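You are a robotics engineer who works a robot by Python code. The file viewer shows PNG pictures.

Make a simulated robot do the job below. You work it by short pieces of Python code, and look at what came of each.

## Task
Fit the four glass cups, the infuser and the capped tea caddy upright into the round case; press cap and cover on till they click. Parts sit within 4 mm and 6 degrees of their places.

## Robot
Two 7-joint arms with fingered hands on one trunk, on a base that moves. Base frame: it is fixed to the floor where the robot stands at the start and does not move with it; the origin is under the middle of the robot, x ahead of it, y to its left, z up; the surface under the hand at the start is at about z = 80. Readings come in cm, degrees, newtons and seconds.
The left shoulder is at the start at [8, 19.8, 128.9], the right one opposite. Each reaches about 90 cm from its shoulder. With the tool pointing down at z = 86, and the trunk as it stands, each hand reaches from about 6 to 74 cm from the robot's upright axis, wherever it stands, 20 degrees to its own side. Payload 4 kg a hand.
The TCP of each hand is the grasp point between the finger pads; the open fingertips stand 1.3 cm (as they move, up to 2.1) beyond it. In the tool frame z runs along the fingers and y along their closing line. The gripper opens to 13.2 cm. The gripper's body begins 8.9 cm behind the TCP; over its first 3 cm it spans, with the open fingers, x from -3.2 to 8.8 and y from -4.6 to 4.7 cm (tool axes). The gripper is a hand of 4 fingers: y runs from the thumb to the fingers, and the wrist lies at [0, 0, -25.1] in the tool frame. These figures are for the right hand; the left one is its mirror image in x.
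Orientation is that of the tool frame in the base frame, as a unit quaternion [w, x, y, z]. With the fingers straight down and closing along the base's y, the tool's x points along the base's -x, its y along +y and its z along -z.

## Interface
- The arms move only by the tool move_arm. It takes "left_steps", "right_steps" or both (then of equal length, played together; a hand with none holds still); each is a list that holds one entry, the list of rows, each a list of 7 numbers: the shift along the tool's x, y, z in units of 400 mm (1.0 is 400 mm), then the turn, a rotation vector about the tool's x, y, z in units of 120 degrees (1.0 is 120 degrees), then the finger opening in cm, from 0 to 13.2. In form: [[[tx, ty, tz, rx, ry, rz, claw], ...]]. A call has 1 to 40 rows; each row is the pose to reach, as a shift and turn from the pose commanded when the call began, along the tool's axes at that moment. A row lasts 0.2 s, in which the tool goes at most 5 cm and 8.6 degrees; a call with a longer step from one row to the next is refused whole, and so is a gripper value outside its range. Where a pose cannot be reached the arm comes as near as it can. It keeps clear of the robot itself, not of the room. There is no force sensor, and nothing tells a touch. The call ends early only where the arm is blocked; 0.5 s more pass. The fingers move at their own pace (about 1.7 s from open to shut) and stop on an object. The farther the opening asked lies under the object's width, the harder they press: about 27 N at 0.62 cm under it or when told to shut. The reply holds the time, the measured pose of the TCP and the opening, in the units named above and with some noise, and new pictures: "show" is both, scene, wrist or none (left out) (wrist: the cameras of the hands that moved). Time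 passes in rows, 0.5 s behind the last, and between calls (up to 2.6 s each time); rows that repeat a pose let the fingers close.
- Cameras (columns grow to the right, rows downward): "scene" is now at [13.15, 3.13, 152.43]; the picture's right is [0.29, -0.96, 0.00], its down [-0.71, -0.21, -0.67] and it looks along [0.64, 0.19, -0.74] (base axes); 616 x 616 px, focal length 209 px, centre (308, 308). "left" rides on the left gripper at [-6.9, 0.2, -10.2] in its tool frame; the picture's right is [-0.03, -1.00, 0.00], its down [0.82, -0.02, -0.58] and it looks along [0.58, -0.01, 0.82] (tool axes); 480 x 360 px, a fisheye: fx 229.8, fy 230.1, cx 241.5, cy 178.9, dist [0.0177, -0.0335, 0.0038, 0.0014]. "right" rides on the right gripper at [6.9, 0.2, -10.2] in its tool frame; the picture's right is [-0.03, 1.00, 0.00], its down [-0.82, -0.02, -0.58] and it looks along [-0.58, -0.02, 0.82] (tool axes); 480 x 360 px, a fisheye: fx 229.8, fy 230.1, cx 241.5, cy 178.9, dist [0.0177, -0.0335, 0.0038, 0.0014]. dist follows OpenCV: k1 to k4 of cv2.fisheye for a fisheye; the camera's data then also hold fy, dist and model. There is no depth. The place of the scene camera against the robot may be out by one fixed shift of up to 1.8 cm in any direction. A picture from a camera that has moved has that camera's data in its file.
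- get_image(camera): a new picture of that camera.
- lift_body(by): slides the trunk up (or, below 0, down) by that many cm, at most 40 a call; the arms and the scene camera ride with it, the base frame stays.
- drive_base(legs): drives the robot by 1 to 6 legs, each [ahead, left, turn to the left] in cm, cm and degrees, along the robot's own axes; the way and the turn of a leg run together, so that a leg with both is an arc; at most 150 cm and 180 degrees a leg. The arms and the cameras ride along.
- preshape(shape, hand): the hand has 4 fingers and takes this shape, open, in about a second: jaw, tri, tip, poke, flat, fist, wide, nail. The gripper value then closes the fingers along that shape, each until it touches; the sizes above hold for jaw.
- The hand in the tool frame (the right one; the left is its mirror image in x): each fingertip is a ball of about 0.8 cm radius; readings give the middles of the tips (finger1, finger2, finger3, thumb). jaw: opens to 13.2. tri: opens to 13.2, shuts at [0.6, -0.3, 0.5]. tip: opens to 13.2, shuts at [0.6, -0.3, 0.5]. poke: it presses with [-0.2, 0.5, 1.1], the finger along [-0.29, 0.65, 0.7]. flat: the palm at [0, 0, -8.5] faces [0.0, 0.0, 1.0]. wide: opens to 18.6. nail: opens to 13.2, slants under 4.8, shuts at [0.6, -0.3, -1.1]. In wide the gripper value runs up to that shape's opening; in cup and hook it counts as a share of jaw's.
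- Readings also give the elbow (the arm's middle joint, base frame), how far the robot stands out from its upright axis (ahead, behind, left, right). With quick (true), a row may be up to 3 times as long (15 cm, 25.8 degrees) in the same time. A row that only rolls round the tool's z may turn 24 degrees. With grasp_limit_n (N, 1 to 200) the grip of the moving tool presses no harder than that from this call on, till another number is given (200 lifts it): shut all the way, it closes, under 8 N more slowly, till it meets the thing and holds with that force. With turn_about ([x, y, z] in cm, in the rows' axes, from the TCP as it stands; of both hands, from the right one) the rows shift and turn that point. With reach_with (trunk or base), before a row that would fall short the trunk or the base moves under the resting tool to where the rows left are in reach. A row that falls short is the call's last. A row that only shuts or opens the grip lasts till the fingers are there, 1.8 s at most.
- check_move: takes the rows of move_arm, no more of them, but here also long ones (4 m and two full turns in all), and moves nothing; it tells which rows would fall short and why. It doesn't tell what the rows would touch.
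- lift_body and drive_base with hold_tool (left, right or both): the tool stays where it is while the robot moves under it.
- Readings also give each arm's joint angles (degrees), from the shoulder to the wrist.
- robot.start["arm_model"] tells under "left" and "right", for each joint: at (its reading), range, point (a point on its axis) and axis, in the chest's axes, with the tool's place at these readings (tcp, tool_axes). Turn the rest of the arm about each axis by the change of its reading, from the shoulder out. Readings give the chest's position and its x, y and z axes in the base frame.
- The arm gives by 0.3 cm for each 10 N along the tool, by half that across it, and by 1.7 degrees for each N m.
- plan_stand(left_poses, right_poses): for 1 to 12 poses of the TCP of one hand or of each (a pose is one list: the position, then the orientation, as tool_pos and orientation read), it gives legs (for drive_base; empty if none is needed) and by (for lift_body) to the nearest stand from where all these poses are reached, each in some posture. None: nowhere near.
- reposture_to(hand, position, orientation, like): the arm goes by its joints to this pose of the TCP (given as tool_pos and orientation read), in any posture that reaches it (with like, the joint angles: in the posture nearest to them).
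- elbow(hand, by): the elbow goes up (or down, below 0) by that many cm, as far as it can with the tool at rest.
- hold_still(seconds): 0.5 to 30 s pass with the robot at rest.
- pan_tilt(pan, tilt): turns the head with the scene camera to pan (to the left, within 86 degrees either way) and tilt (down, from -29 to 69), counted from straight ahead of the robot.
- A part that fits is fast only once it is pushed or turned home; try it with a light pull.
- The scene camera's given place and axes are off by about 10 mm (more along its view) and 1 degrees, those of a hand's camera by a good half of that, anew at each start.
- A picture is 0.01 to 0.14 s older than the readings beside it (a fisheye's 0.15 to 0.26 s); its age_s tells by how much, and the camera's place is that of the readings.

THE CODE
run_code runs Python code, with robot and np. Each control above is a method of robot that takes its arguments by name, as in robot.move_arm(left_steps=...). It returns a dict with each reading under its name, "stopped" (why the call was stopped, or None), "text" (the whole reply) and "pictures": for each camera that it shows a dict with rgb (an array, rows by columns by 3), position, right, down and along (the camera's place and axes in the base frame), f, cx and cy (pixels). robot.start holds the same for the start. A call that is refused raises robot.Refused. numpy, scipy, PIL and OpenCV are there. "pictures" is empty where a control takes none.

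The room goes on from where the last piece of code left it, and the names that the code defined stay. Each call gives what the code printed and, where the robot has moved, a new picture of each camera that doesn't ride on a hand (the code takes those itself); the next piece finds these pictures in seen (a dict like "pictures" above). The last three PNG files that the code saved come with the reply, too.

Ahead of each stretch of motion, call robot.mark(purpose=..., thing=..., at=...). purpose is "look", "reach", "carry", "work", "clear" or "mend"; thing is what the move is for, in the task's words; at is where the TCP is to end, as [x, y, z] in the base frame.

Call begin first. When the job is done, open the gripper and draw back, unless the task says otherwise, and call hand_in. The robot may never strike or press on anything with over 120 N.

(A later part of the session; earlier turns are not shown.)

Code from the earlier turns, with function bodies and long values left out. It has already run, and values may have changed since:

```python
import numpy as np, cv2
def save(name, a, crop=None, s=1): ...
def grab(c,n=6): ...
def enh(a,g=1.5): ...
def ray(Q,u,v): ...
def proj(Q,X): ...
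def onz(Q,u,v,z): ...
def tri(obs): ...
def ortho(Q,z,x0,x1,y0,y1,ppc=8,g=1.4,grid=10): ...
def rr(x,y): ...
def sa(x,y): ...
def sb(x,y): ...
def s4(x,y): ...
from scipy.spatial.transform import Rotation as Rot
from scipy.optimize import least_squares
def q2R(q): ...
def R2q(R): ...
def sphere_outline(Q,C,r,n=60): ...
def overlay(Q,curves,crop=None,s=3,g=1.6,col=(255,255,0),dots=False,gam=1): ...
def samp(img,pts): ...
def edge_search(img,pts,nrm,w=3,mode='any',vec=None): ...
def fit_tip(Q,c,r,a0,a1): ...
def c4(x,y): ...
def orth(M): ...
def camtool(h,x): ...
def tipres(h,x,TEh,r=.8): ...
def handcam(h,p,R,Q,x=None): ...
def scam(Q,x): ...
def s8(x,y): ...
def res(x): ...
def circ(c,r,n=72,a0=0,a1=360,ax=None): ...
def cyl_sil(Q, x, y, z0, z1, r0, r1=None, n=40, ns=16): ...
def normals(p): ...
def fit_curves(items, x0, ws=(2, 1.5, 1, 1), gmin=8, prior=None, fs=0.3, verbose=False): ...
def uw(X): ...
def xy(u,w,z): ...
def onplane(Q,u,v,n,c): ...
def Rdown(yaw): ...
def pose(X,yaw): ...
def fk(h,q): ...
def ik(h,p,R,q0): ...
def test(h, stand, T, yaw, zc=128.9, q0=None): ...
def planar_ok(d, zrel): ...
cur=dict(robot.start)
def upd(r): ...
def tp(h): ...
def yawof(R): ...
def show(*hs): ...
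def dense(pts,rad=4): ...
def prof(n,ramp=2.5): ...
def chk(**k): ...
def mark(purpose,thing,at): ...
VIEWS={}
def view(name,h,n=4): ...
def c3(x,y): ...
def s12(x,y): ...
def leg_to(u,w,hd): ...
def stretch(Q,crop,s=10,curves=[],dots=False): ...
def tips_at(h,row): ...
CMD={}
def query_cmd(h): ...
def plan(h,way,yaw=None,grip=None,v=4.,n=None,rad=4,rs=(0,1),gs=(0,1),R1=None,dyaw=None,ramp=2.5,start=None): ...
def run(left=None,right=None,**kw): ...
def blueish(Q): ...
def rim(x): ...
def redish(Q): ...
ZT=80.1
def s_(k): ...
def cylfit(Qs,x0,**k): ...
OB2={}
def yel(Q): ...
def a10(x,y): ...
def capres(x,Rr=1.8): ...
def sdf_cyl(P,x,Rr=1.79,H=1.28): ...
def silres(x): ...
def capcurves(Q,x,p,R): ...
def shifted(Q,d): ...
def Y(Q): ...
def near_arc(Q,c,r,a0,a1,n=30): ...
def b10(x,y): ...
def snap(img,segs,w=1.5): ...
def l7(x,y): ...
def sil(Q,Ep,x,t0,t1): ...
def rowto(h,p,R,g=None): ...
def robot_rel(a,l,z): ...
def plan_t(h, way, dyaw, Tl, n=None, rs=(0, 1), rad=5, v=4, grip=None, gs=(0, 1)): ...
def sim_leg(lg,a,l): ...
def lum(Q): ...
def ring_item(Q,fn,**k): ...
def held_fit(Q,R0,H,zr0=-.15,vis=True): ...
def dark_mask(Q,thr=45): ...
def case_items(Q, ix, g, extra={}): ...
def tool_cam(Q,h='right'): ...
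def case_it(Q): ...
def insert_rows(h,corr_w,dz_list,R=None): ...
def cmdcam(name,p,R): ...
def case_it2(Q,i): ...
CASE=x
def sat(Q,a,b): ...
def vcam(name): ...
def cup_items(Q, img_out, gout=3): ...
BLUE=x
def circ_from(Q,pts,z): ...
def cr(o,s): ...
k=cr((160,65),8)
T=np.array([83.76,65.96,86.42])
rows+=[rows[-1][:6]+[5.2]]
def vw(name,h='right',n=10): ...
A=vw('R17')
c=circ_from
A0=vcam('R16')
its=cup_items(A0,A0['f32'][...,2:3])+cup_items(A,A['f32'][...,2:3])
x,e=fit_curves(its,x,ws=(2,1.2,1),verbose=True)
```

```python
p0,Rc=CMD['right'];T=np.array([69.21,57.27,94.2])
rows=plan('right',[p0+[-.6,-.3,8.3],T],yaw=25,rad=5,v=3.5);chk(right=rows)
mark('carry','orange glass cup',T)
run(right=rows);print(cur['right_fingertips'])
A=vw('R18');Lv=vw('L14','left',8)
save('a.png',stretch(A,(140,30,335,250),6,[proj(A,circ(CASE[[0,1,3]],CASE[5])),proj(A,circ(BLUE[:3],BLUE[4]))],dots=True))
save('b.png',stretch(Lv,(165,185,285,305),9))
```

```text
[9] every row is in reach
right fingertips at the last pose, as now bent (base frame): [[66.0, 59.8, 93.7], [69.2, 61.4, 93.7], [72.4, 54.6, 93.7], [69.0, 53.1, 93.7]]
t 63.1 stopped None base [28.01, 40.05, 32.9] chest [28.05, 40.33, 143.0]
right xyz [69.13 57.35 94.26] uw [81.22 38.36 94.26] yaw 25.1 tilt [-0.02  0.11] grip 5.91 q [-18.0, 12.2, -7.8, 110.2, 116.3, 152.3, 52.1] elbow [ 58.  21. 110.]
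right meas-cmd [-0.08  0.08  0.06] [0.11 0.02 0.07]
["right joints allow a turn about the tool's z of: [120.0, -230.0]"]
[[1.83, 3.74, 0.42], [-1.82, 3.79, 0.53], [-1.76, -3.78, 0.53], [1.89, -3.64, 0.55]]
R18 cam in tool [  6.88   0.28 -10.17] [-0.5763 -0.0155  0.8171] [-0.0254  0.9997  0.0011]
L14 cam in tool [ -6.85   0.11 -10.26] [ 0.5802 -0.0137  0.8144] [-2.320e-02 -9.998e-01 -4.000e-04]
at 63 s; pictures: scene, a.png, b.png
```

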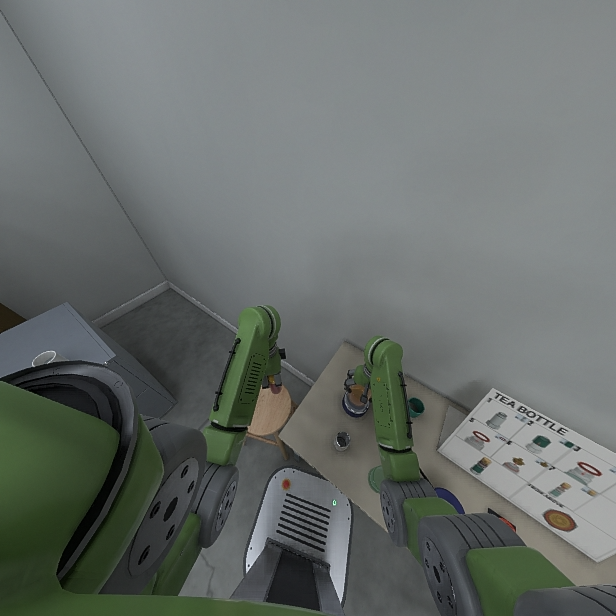

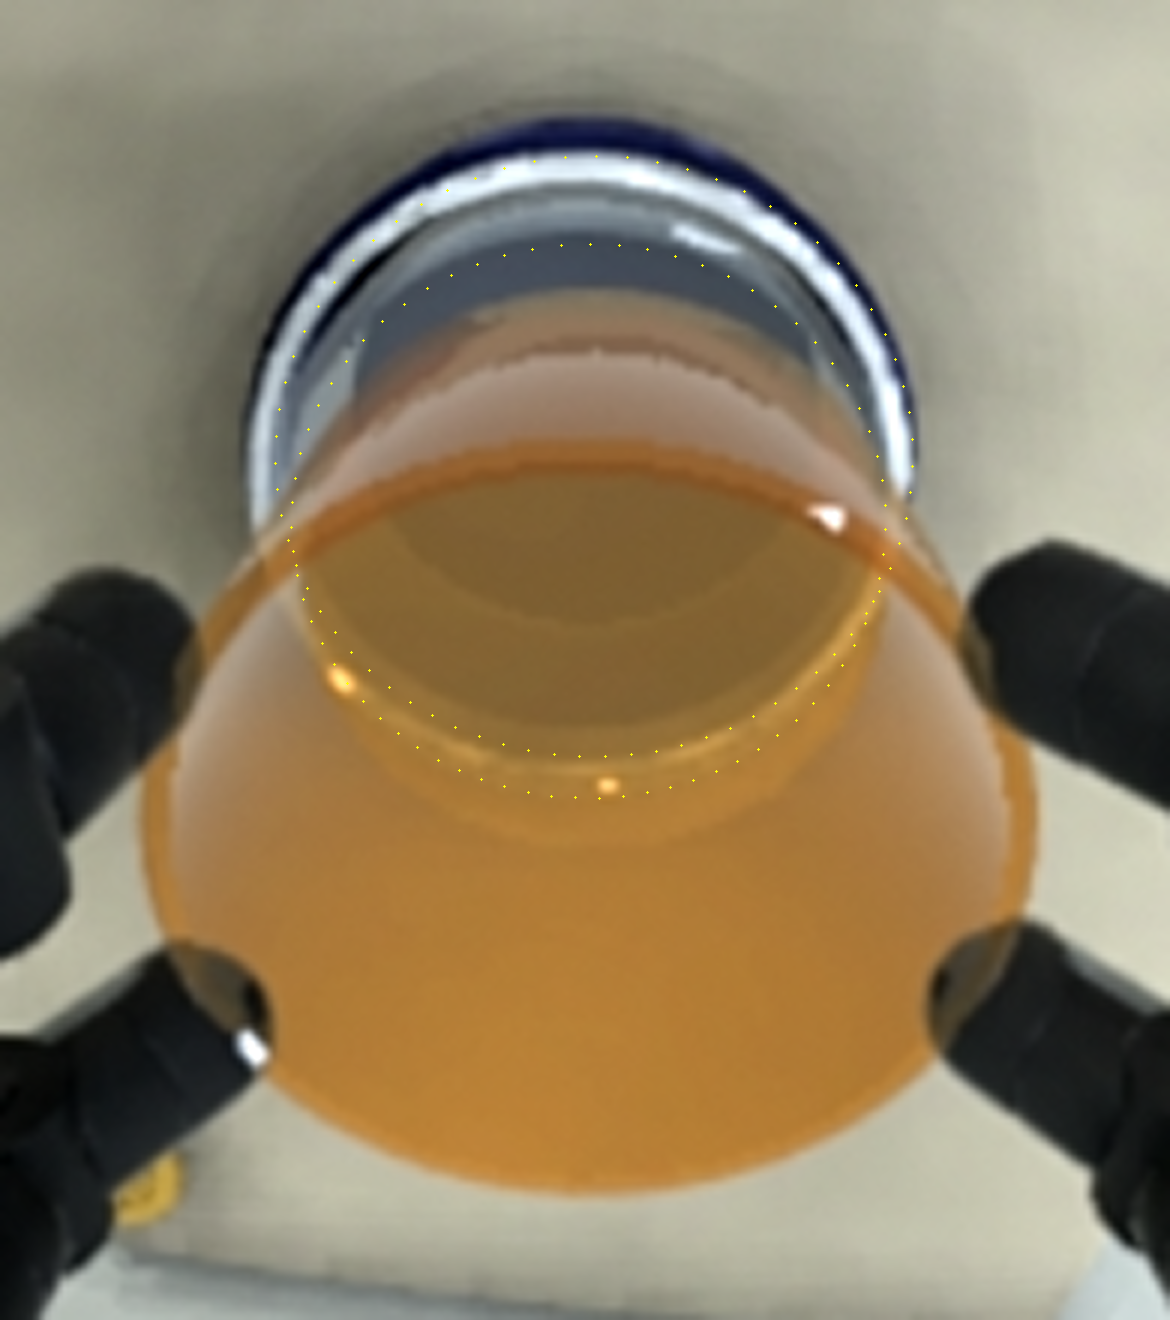

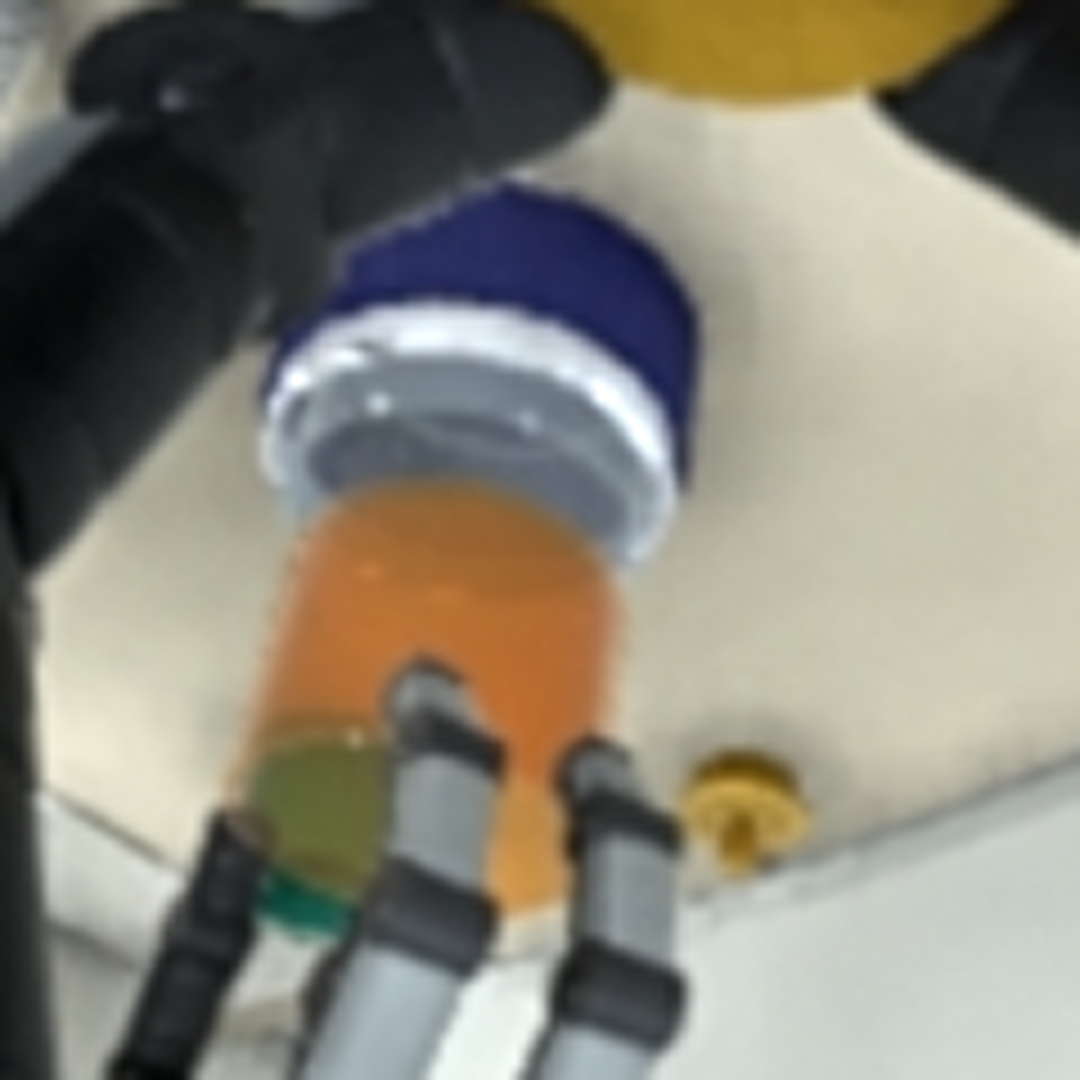

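```python
def ring_fit(A,x0,far=True,side=85):
    g=CASE
    c=lambda x,z:np.array([x[0],x[1],z+x[2]])
    its=[(A,lambda x:near_arc(A,c(x,g[3]),g[5],-side,side,50),dict(img=lum(A),gmin=12)),
         (A,lambda x:near_arc(A,c(x,g[2]),g[4],-side+10,side-10,50),dict(img=lum(A),gmin=8))]
    if far: its+=[(A,lambda x:near_arc(A,c(x,g[3]),g[4],125,235,30),dict(img=lum(A),gmin=2))]
    return fit_curves(its,x0,ws=(2.5,1.5,1,1),verbose=True,prior=lambda x:[x[2]*8])
xc,e=ring_fit(A,[69.2,57.2,0]);print('case',np.round(xc,3))
its=[(A,lambda x:near_arc(A,np.array([x[0],x[1],86.43+xc[2]]),3.86,-55,55,30),dict(gmin=4)),(A,lambda x:near_arc(A,np.array([x[0],x[1],81.19+xc[2]]),3.86,60,300,50),dict(gmin=1.5))]
xb,e2=fit_curves(its,xc[:2],ws=(2,1.2,1),verbose=True);print('blue',np.round(xb,3))
pc,Rc=CMD['right']
def held(A,R,H,img,zf=.6):
    def axis(x): return Rot.from_rotvec([x[3],x[4],0]).as_matrix()
    d=A['position'][:2]-pc[:2];a=np.degrees(np.arctan2(d[1],d[0]))
    its=[(A,lambda x:circ(x[:3],R,60,a+75,a+285,axis(x)),dict(img=img,gmin=3,mask=dark_mask(A))),
         (A,lambda x:circ(x[:3],x[5],50,a-100,a+100,axis(x)),dict(gmin=3)),
         (A,lambda x:circ(x[:3]-axis(x)[:,2]*(H-zf),x[5],40,a+90,a+270,axis(x)),dict(gmin=2))]
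    x,e=fit_curves(its,[*pc,0,0,R-.25],ws=(3,2,1.2,1),verbose=True,prior=lambda x:x[3:5]*20)
    return x,x[:3]-axis(x)[:,2]*H,e
xh,bot,e3=held(A,3.62,6.3,A['f32'][...,2:3]);print('held',np.round(xh,3),np.degrees(xh[3:5]),'bottom',np.round(bot,2))
save('a.png',stretch(A,(140,30,335,250),6,e+e2+e3,dots=True))
```

```text
n [37, 50, 28] mad 0.196
case [69.207 57.064 -0.128]
n [26, 26] mad 0.268
blue [69.135 57.104]
n [44, 47, 38] mad 0.157
held [6.9205e+01 5.7257e+01 9.4220e+01 4.0000e-03 9.0000e-03 3.3870e+00] [0.22231688 0.49669865] bottom [69.15 57.28 87.92]
at 63 s; pictures: a.png
```

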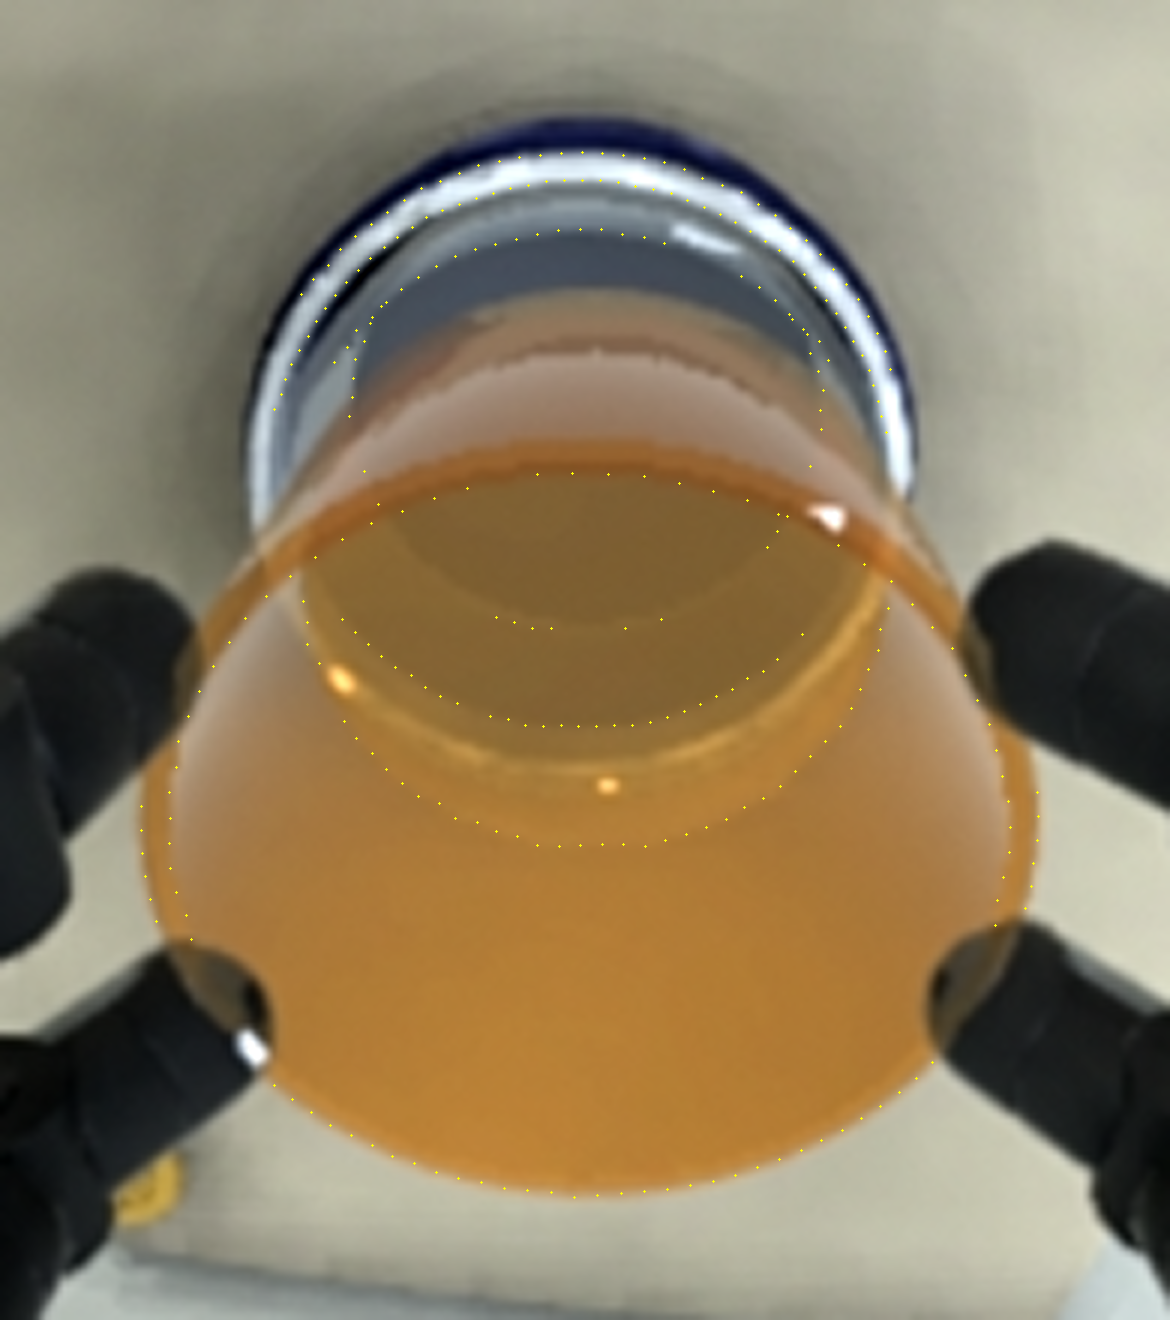

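```python
corr=np.array([0,-.18,0])
rows=insert_rows('right',corr,[.4,1.0,1.7,2.6,3.7,4.8,5.7,6.3,6.5])
mark('carry','orange glass cup',CMD['right'][0]+corr+[0,0,-6.5])
run(right=rows);print(cur['right_fingertips'])
A=vw('R19');pc,Rc=CMD['right']
xc,e=ring_fit(A,[69.2,57.1,0],side=60);print('case',np.round(xc,3))
xh,bot,e3=held(A,3.62,6.3,A['f32'][...,2:3]);print('held',np.round(xh,3),np.degrees(xh[3:5]),'bottom',np.round(bot,2))
save('a.png',stretch(A,(140,30,335,250),6,e+e3,dots=True))
```

```text
t 65.3 stopped None base [28.01, 40.05, 32.9] chest [28.03, 40.32, 143.0]
right xyz [69.17 57.   87.69] uw [81.17 38.01 87.69] yaw 25.1 tilt [-0.11 -0.02] grip 5.91 q [-17.7, 11.6, -11.8, 103.1, 133.8, 128.9, 69.2] elbow [ 56.  20. 110.]
right meas-cmd [-0.04 -0.09 -0.01] [-0.02  0.11  0.07]
["right joints allow a turn about the tool's z of: [100.0, -240.0]"]
[[1.83, 3.74, 0.42], [-1.82, 3.79, 0.53], [-1.76, -3.78, 0.53], [1.89, -3.64, 0.55]]
R19 cam in tool [  6.97   0.26 -10.09] [-0.5778 -0.0154  0.8161] [-2.620e-02  9.997e-01  4.000e-04]
n [45, 50, 20] mad 0.193
case [6.9291e+01 5.7200e+01 4.4000e-02]
n [44, 39, 38] mad 0.199
held [ 6.9101e+01  5.7020e+01  8.7757e+01  1.6000e-02 -6.0000e-03  3.3530e+00] [ 0.93424034 -0.37176506] bottom [69.14 57.12 81.46]
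at 65 s; pictures: scene, a.png
```

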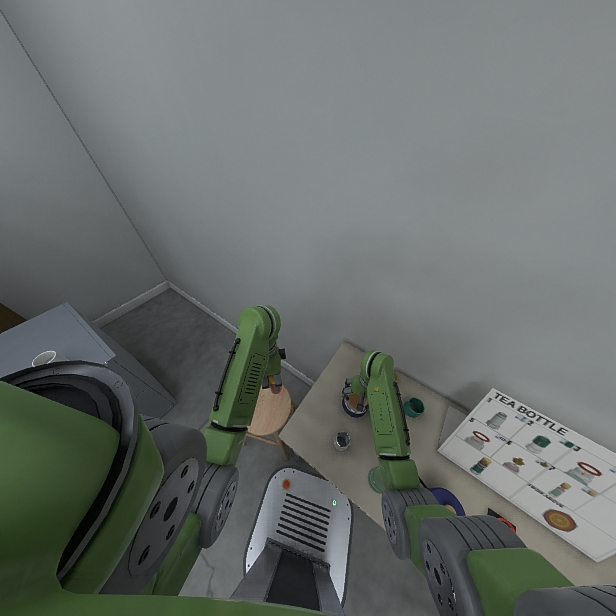

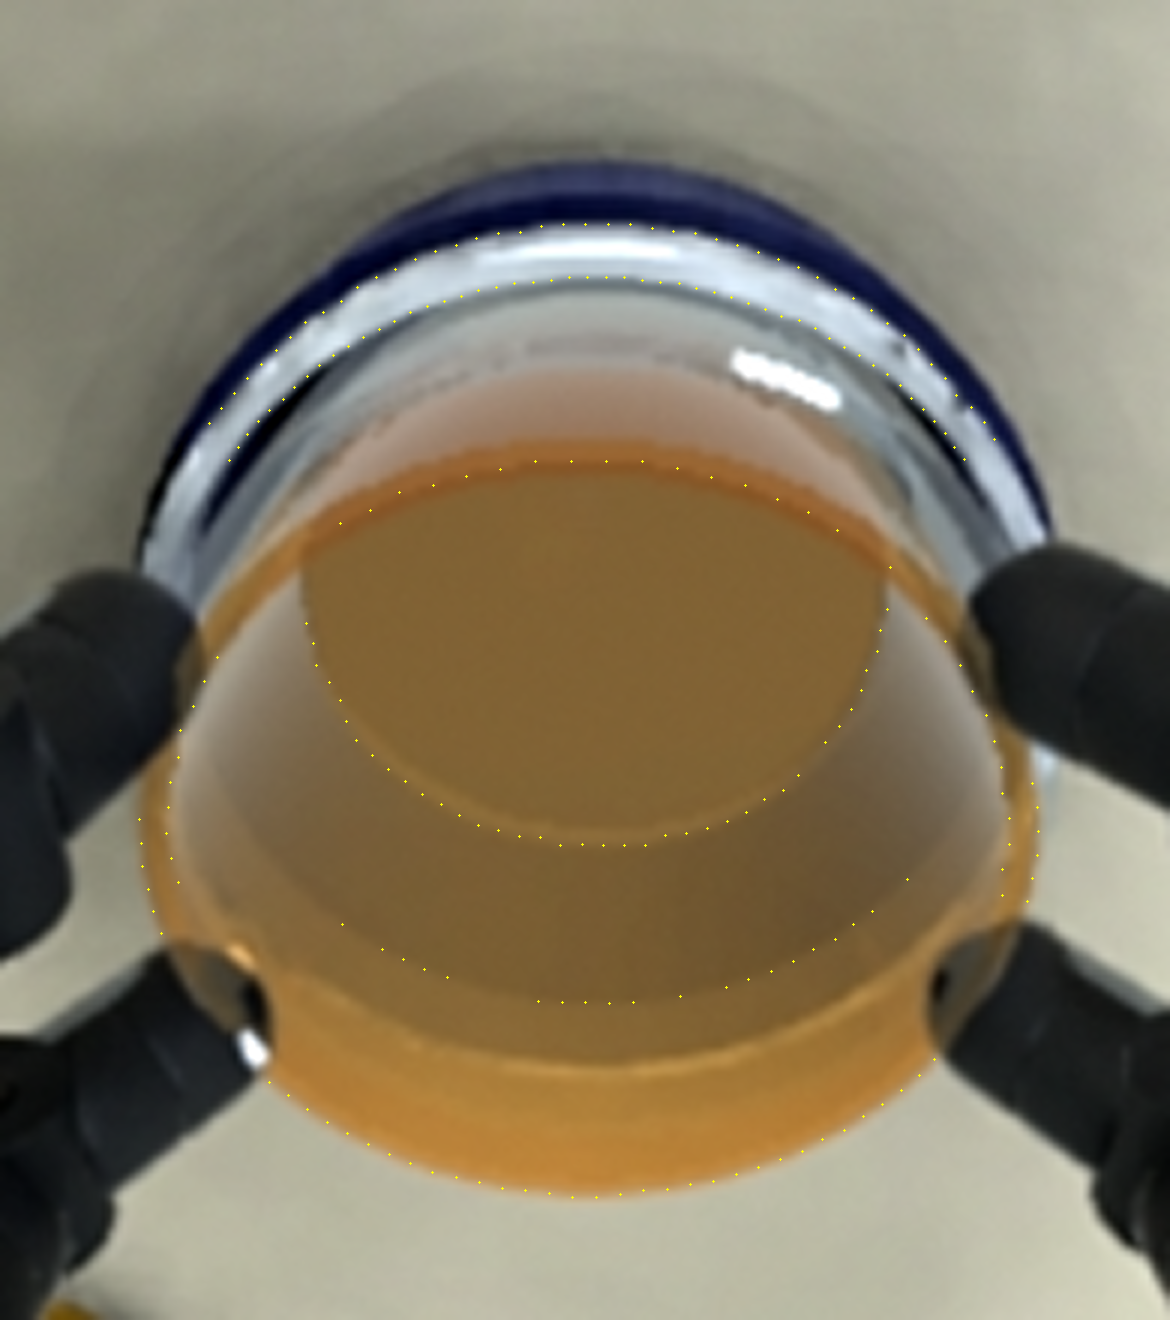

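```python
p1=pc+[.08,.08,-.05]
mark('carry','orange glass cup',p1)
run(right=[rowto('right',p1,Rc),rowto('right',p1,Rc),rowto('right',p1,Rc,8.2)]);print(cur['right_fingertips'])
A=vw('R20');pc,Rc=CMD['right']
xc,e=ring_fit(A,[69.29,57.2,0],side=75);print('case',np.round(xc,3))
xh,bot,e3=held(A,3.62,6.3,A['f32'][...,2:3]);print('orange',np.round(xh,3),np.degrees(xh[3:5]),'bottom',np.round(bot,2))
save('a.png',stretch(A,(140,30,335,250),6,e+e3,dots=True))
SH=np.array([-.2,-.4])
GN=OB2['green'][:2]+SH;PK=np.array([66.2,-4.9]);IN=np.array([54.8,51.6]);CV=OB2['cover'][:2]+SH
def probe(h,way,yaw,n=38):
    print(np.round(way[-1]),yaw,robot.check_move(**{h+'_steps':[plan(h,way,yaw=yaw,n=n)]})['text'].split('\n')[0][:260])
up=pc+[0,0,4.5]
for yw in (25,60):
    probe('right',[up,[*GN,92],[*GN,86.5]],yw)
    probe('right',[up,[*GN,92],[*GN,86.5],[*GN,95],[69.2,57.2,96]],yw)
probe('right',[up,[68,25,94],[*PK,93],[*PK,87]],-20)
probe('right',[up,[*IN,93],[*IN,87.5],[*IN,97],[69.2,57.2,99]],50)
probe('right',[up,[*CV,95],[*CV,90],[*CV,94],[69.2,50,104],[69.2,57.2,104]],25)
```

```text
t 67.1 stopped None base [28.01, 40.05, 32.9] chest [28.02, 40.32, 143.0]
right xyz [69.08 57.15 87.66] uw [81.12 38.18 87.66] yaw 25.1 tilt [-0.11 -0.02] grip 8.06 q [-17.7, 11.7, -11.9, 102.8, 133.9, 128.6, 69.4] elbow [ 56.  20. 110.]
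right meas-cmd [-0.21 -0.02  0.01] [-0.02  0.11  0.07]
["right joints allow a turn about the tool's z of: [100.0, -240.0]"]
[[1.79, 4.9, 0.62], [-1.79, 4.88, 0.49], [-1.75, -4.91, 0.57], [1.94, -4.93, 0.48]]
R20 cam in tool [  6.74  -0.04 -10.22] [-0.5797 -0.0139  0.8147] [-2.380e-02  9.997e-01  2.000e-04]
n [36, 47, 19] mad 0.109
case [6.9326e+01 5.7217e+01 5.3000e-02]
n [58, 48, 25] mad 0.175
orange [6.9268e+01 5.7139e+01 8.7412e+01 4.0000e-03 2.0000e-03 3.3830e+00] [0.25184085 0.10180358] bottom [69.26 57.17 81.11]
[57. 37. 86.] 25 every row is in reach
[69. 57. 96.] 25 every row is in reach
[57. 37. 86.] 60 every row is in reach
[69. 57. 96.] 60 every row is in reach
[66. -5. 87.] -20 every row is in reach
[69. 57. 99.] 50 every row is in reach
[ 69.  57. 104.] 25 right hand would fall short: row 28, 29, 30, 31, 32, 33, 34, 35, 36, 37, 38 (row 28: the arm would meet the robot's body; short by 1.2 cm and 0.0 degrees; another posture of the arm reaches the last pose; with reach_with the robot looks for a place from which
at 67 s; pictures: scene, a.png
```

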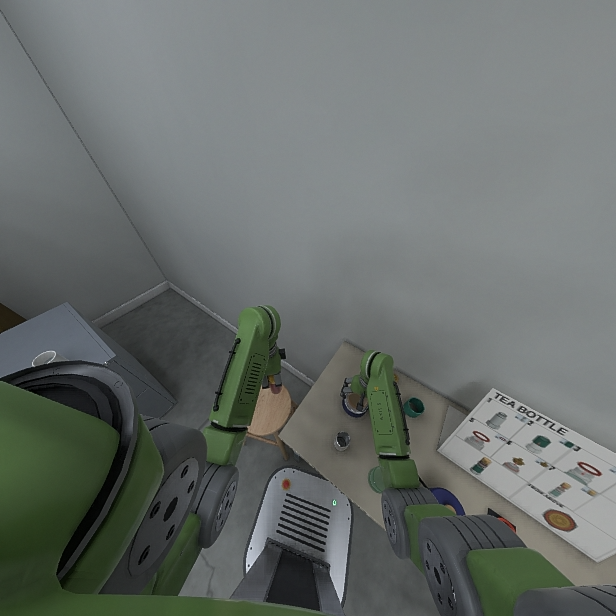

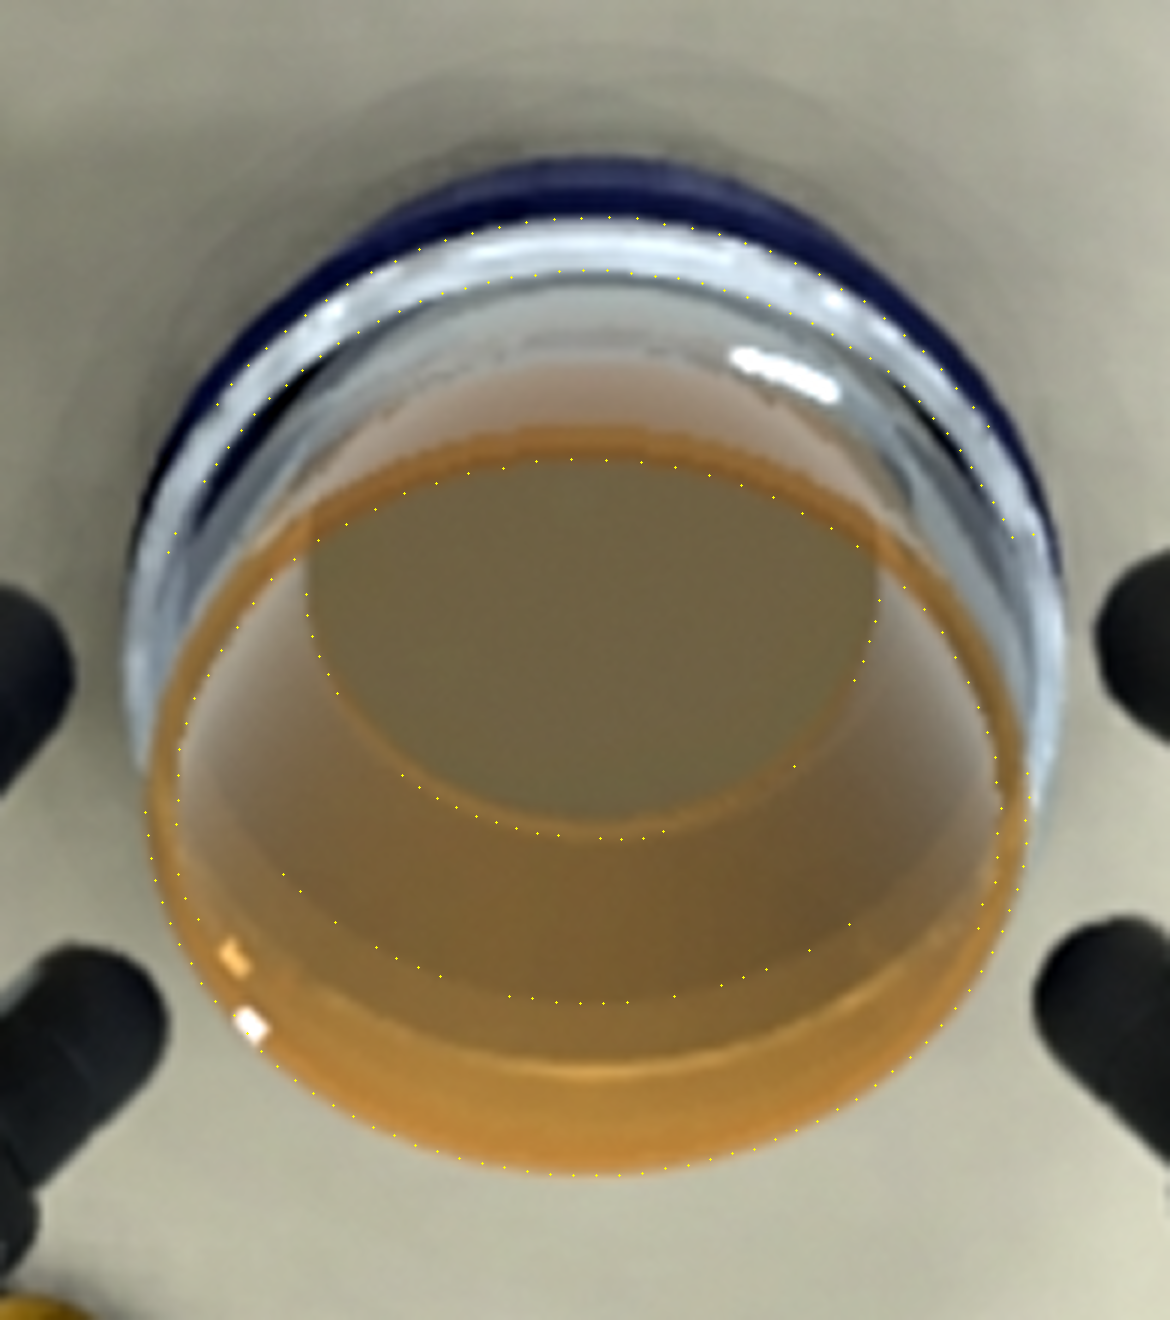

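```python
T=np.array([*GN,91.0])
rows=plan('right',[pc+[0,0,4.6],T],yaw=25,grip=7.6,rad=3.5,v=3.8,gs=(.3,1));chk(right=rows)
mark('reach','green glass cup',T)
run(right=rows)
A=vw('R21');Lv=vw('L15','left',6);print(cur['left_fingertips'])
save('a.png',overlay(A,[proj(A,circ([*GN,86.8],3.12))],None,3,1.6,dots=True))
save('b.png',stretch(Lv,(165,70,320,305),5))
```

```text
[10] every row is in reach
right fingertips at the last pose, as now bent (base frame): [[52.8, 40.4, 90.5], [56.1, 42.0, 90.5], [60.3, 33.1, 90.5], [56.9, 31.5, 90.5]]
t 69.7 stopped None base [28.01, 40.05, 32.9] chest [27.91, 40.23, 143.0]
right xyz [56.63 36.74 91.01] uw [63.99 21.5  91.01] yaw 25.1 tilt [-0.14  0.09] grip 7.66 q [-4.8, -30.1, -9.6, 142.1, 134.3, 128.1, 56.8] elbow [ 36.  10. 113.]
right meas-cmd [ 0.05 -0.04  0.01] [0.09 0.14 0.07]
["right joints allow a turn about the tool's z of: [110.0, -230.0]"]
R21 cam in tool [  6.98   0.25 -10.12] [-0.5796 -0.0147  0.8149] [-2.570e-02  9.996e-01 -3.000e-04]
L15 cam in tool [ -6.79   0.06 -10.31] [ 0.5786 -0.0133  0.8155] [-2.420e-02 -9.997e-01  7.000e-04]
[[-1.8, 0.78, 0.23], [1.76, 1.13, 0.32], [1.81, -1.97, 0.48], [-2.12, 0.2, -0.12]]
at 70 s; pictures: scene, a.png, b.png
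```

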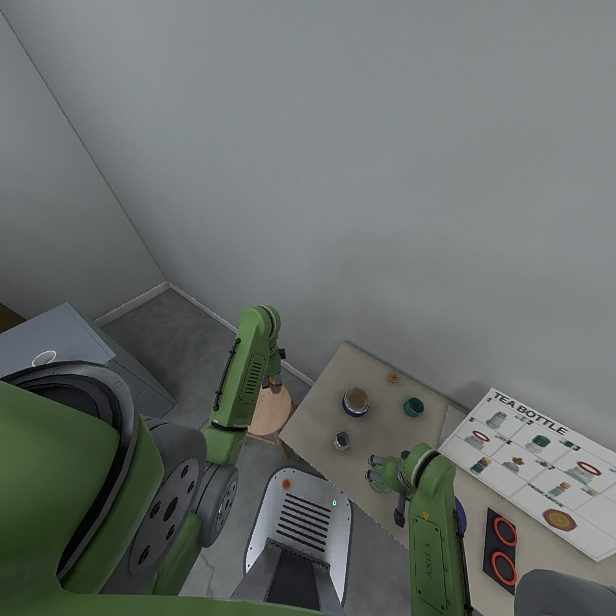

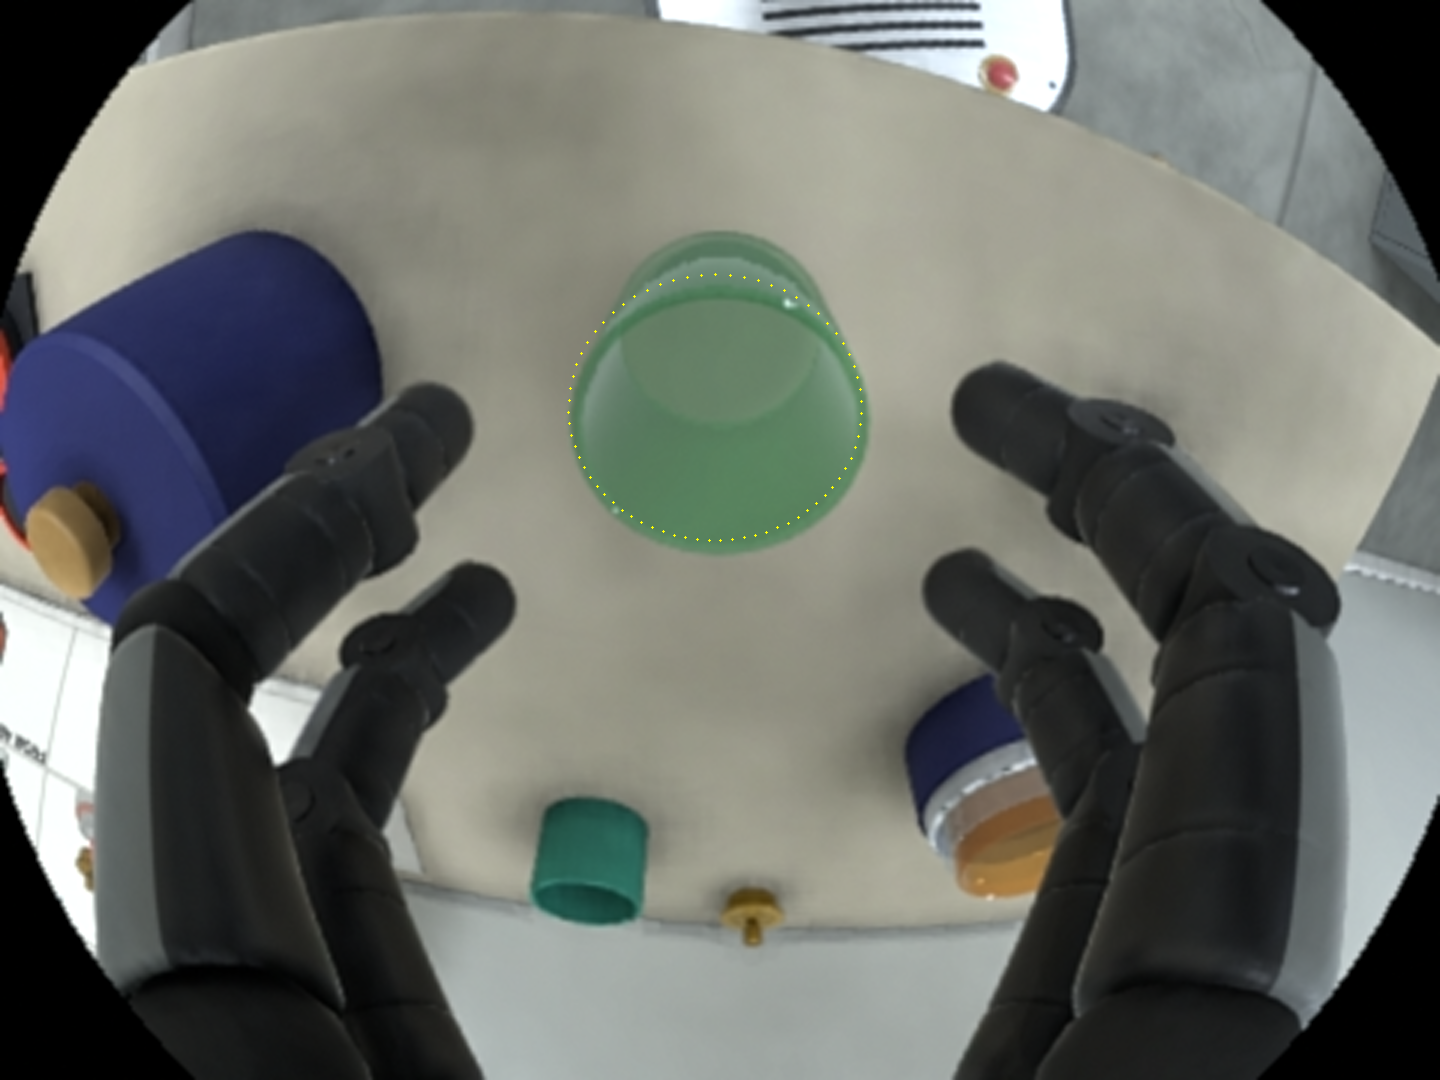

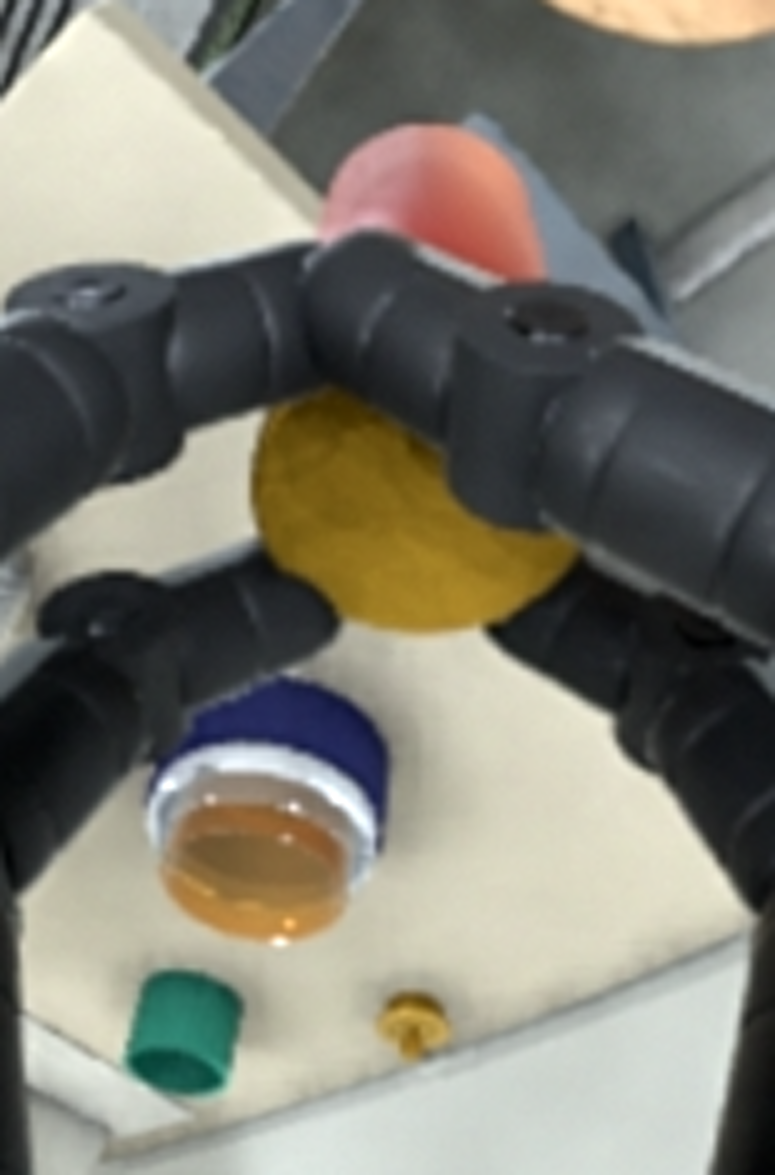

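```python
def gimg(Q): 
    f=Q['f32'];return (f[...,0]*.6+f[...,2]*.4)[...,None]
c=circ_from(A,[c3(570,420),c3(870,420),c3(720,554),c3(720,287)],86.8);print(c)
x,e=fit_curves(cup_items(A,gimg(A)),[c[0],c[1],86.8,c[2],c[2]-.25,80.65],ws=(3,2,1.2,1),verbose=True,prior=lambda x:[(x[5]-80.65)*100]);print(np.round(x,3));GNx=x
x2,e=fit_curves(cup_items(A,gimg(A)),x,ws=(2,1.2,1),verbose=True,prior=lambda x:[(x[3]-3.13)*100]);print(np.round(x2,3))
save('a.png',stretch(A,(175,68,305,195),8,e,dots=True))
```

```text
[56.84017039 37.01821899  3.21410112]
n [60, 50, 35] mad 0.108
[56.695 36.941 87.133  3.132  2.892 80.65 ]
n [60, 50, 35] mad 0.117
[56.691 36.939 87.141  3.13   2.89  80.663]
at 70 s; pictures: a.png
```

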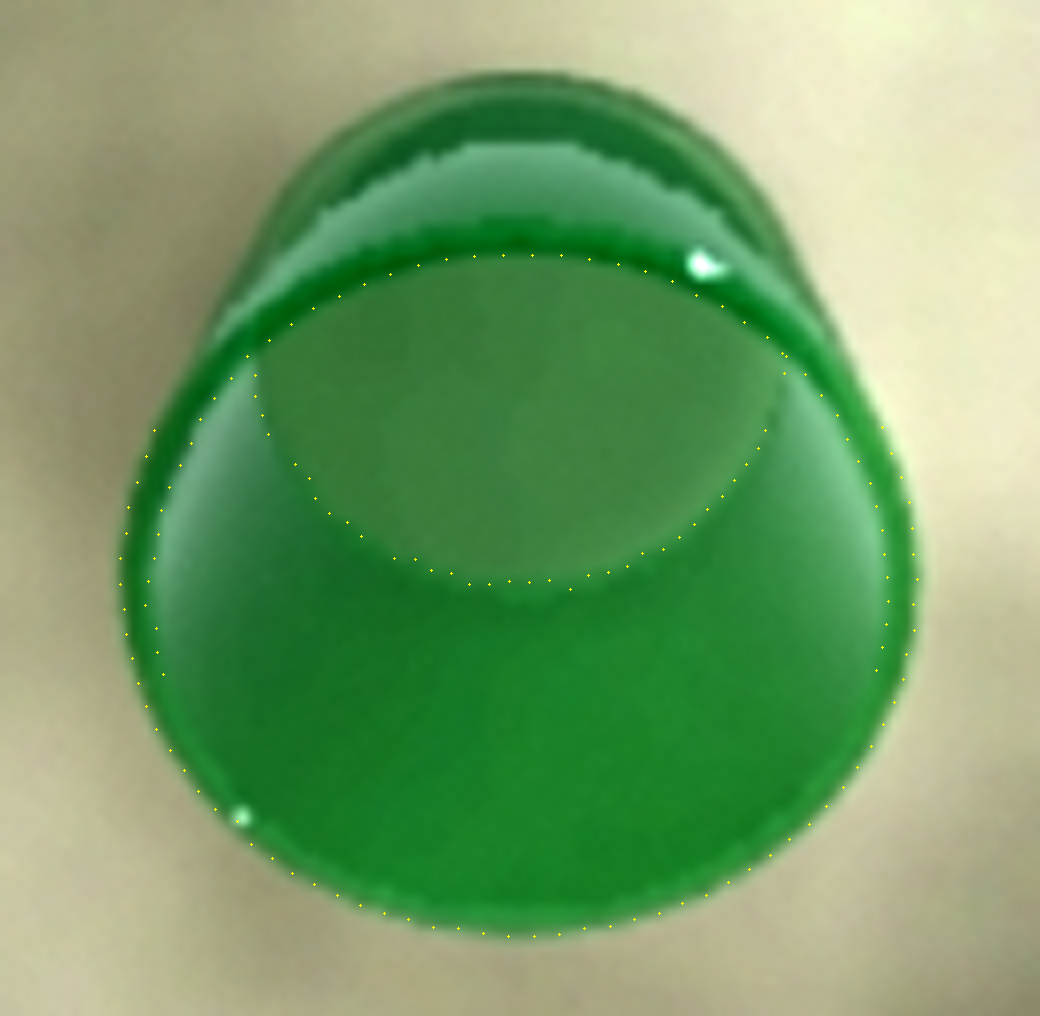

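```python
T=np.array([56.70,36.94,87.05])
rows=plan('right',[T],yaw=25,grip=7.0,n=3);rows+=[rows[-1][:6]+[3.9]]
mark('reach','green glass cup',T)
run(right=rows,grasp_limit_n=10);print(cur['right_fingertips'])
A=vw('R22',n=6);pc,Rc=CMD['right']
xh,bot,e3=held(A,3.13,6.95,gimg(A));print('held',np.round(xh[:3]-pc,2),np.degrees(xh[3:5]))
save('c.png',stretch(A,(150,60,325,240),5,e3,dots=True))
if 4.4<cur['right_grip_width']<5.2:
    T=np.array([69.22,57.10,95.8])
    rows=plan('right',[pc+[1,1.6,6],[65,50.5,95.8],T],yaw=25,rad=5,v=3.8)
    t=robot.check_move(right_steps=[rows])['text'];print(t[:200])
    if t.startswith('every'):
        mark('carry','green glass cup',T)
        run(right=rows);print(cur['right_fingertips'])
        A=vw('R23');Lv=vw('L16','left',8);pc,Rc=CMD['right']
        xc,e=ring_fit(A,[69.2,57.1,0]);print('case',np.round(xc,3))
        xh,bot,e3=held(A,3.13,6.95,gimg(A));print('held',np.round(xh,3),np.degrees(xh[3:5]),'bottom',np.round(bot,2))
        save('a.png',stretch(A,(150,30,325,240),6,e+e3,dots=True))
        save('b.png',stretch(Lv,(165,185,285,315),8))
```

```text
t 71.5 stopped None base [28.01, 40.05, 32.9] chest [27.9, 40.21, 143.0]
right xyz [56.68 36.89 87.11] uw [64.07 21.64 87.11] yaw 25.1 tilt [-0.11 -0.02] grip 5.05 q [-4.9, -28.9, -11.8, 135.7, 140.9, 116.8, 63.7] elbow [ 36.   9. 113.]
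right meas-cmd [-0.02 -0.05  0.06] [-0.02  0.11  0.07]
["right joints allow a turn about the tool's z of: [100.0, -230.0]"]
[[1.78, 3.18, 0.47], [-1.83, 3.46, 0.41], [-1.81, -3.37, 0.45], [1.96, -3.24, 0.49]]
R22 cam in tool [  6.98   0.21 -10.07] [-0.5804 -0.0138  0.8143] [-0.026   0.9996 -0.0015]
n [41, 45, 18] mad 0.198
held [ 0.02  0.   -0.07] [-0.37999917  0.54707913]
every row is in reach
right fingertips at the last pose, as now bent (base frame): [[66.2, 59.2, 95.3], [69.4, 60.9, 95.3], [72.3, 54.8, 95.3], [68.8, 53.4, 95.3]]
t 74.0 stopped None base [28.01, 40.05, 32.9] chest [28.02, 40.28, 142.77]
right xyz [69.07 56.86 95.79] uw [81.04 37.9  95.79] yaw 25.1 tilt [-0.11 -0.02] grip 5.05 q [-17.7, 7.3, 2.8, 107.0, 109.3, 160.1, 44.9] elbow [ 58.  21. 111.]
right meas-cmd [-0.15 -0.24 -0.01] [-0.02  0.11  0.07]
["right joints allow a turn about the tool's z of: [130.0, -240.0]"]
[[1.79, 3.23, 0.37], [-1.77, 3.29, 0.42], [-1.81, -3.37, 0.45], [1.96, -3.24, 0.49]]
R23 cam in tool [  6.82   0.27 -10.21] [-0.5771 -0.0159  0.8166] [-0.0244  0.9997  0.0024]
L16 cam in tool [ -6.81   0.06 -10.27] [ 0.5788 -0.0131  0.8154] [-2.420e-02 -9.996e-01  9.000e-04]
n [43, 50, 0] mad 0.119
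case [6.9267e+01 5.7258e+01 1.8000e-02]
n [40, 44, 21] mad 0.15
held [6.9182e+01 5.7042e+01 9.5838e+01 5.0000e-03 2.3000e-02 2.8840e+00] [0.29646474 1.33756206] bottom [69.02 57.08 88.89]
at 74 s; pictures: scene, c.png, a.png, b.png
```

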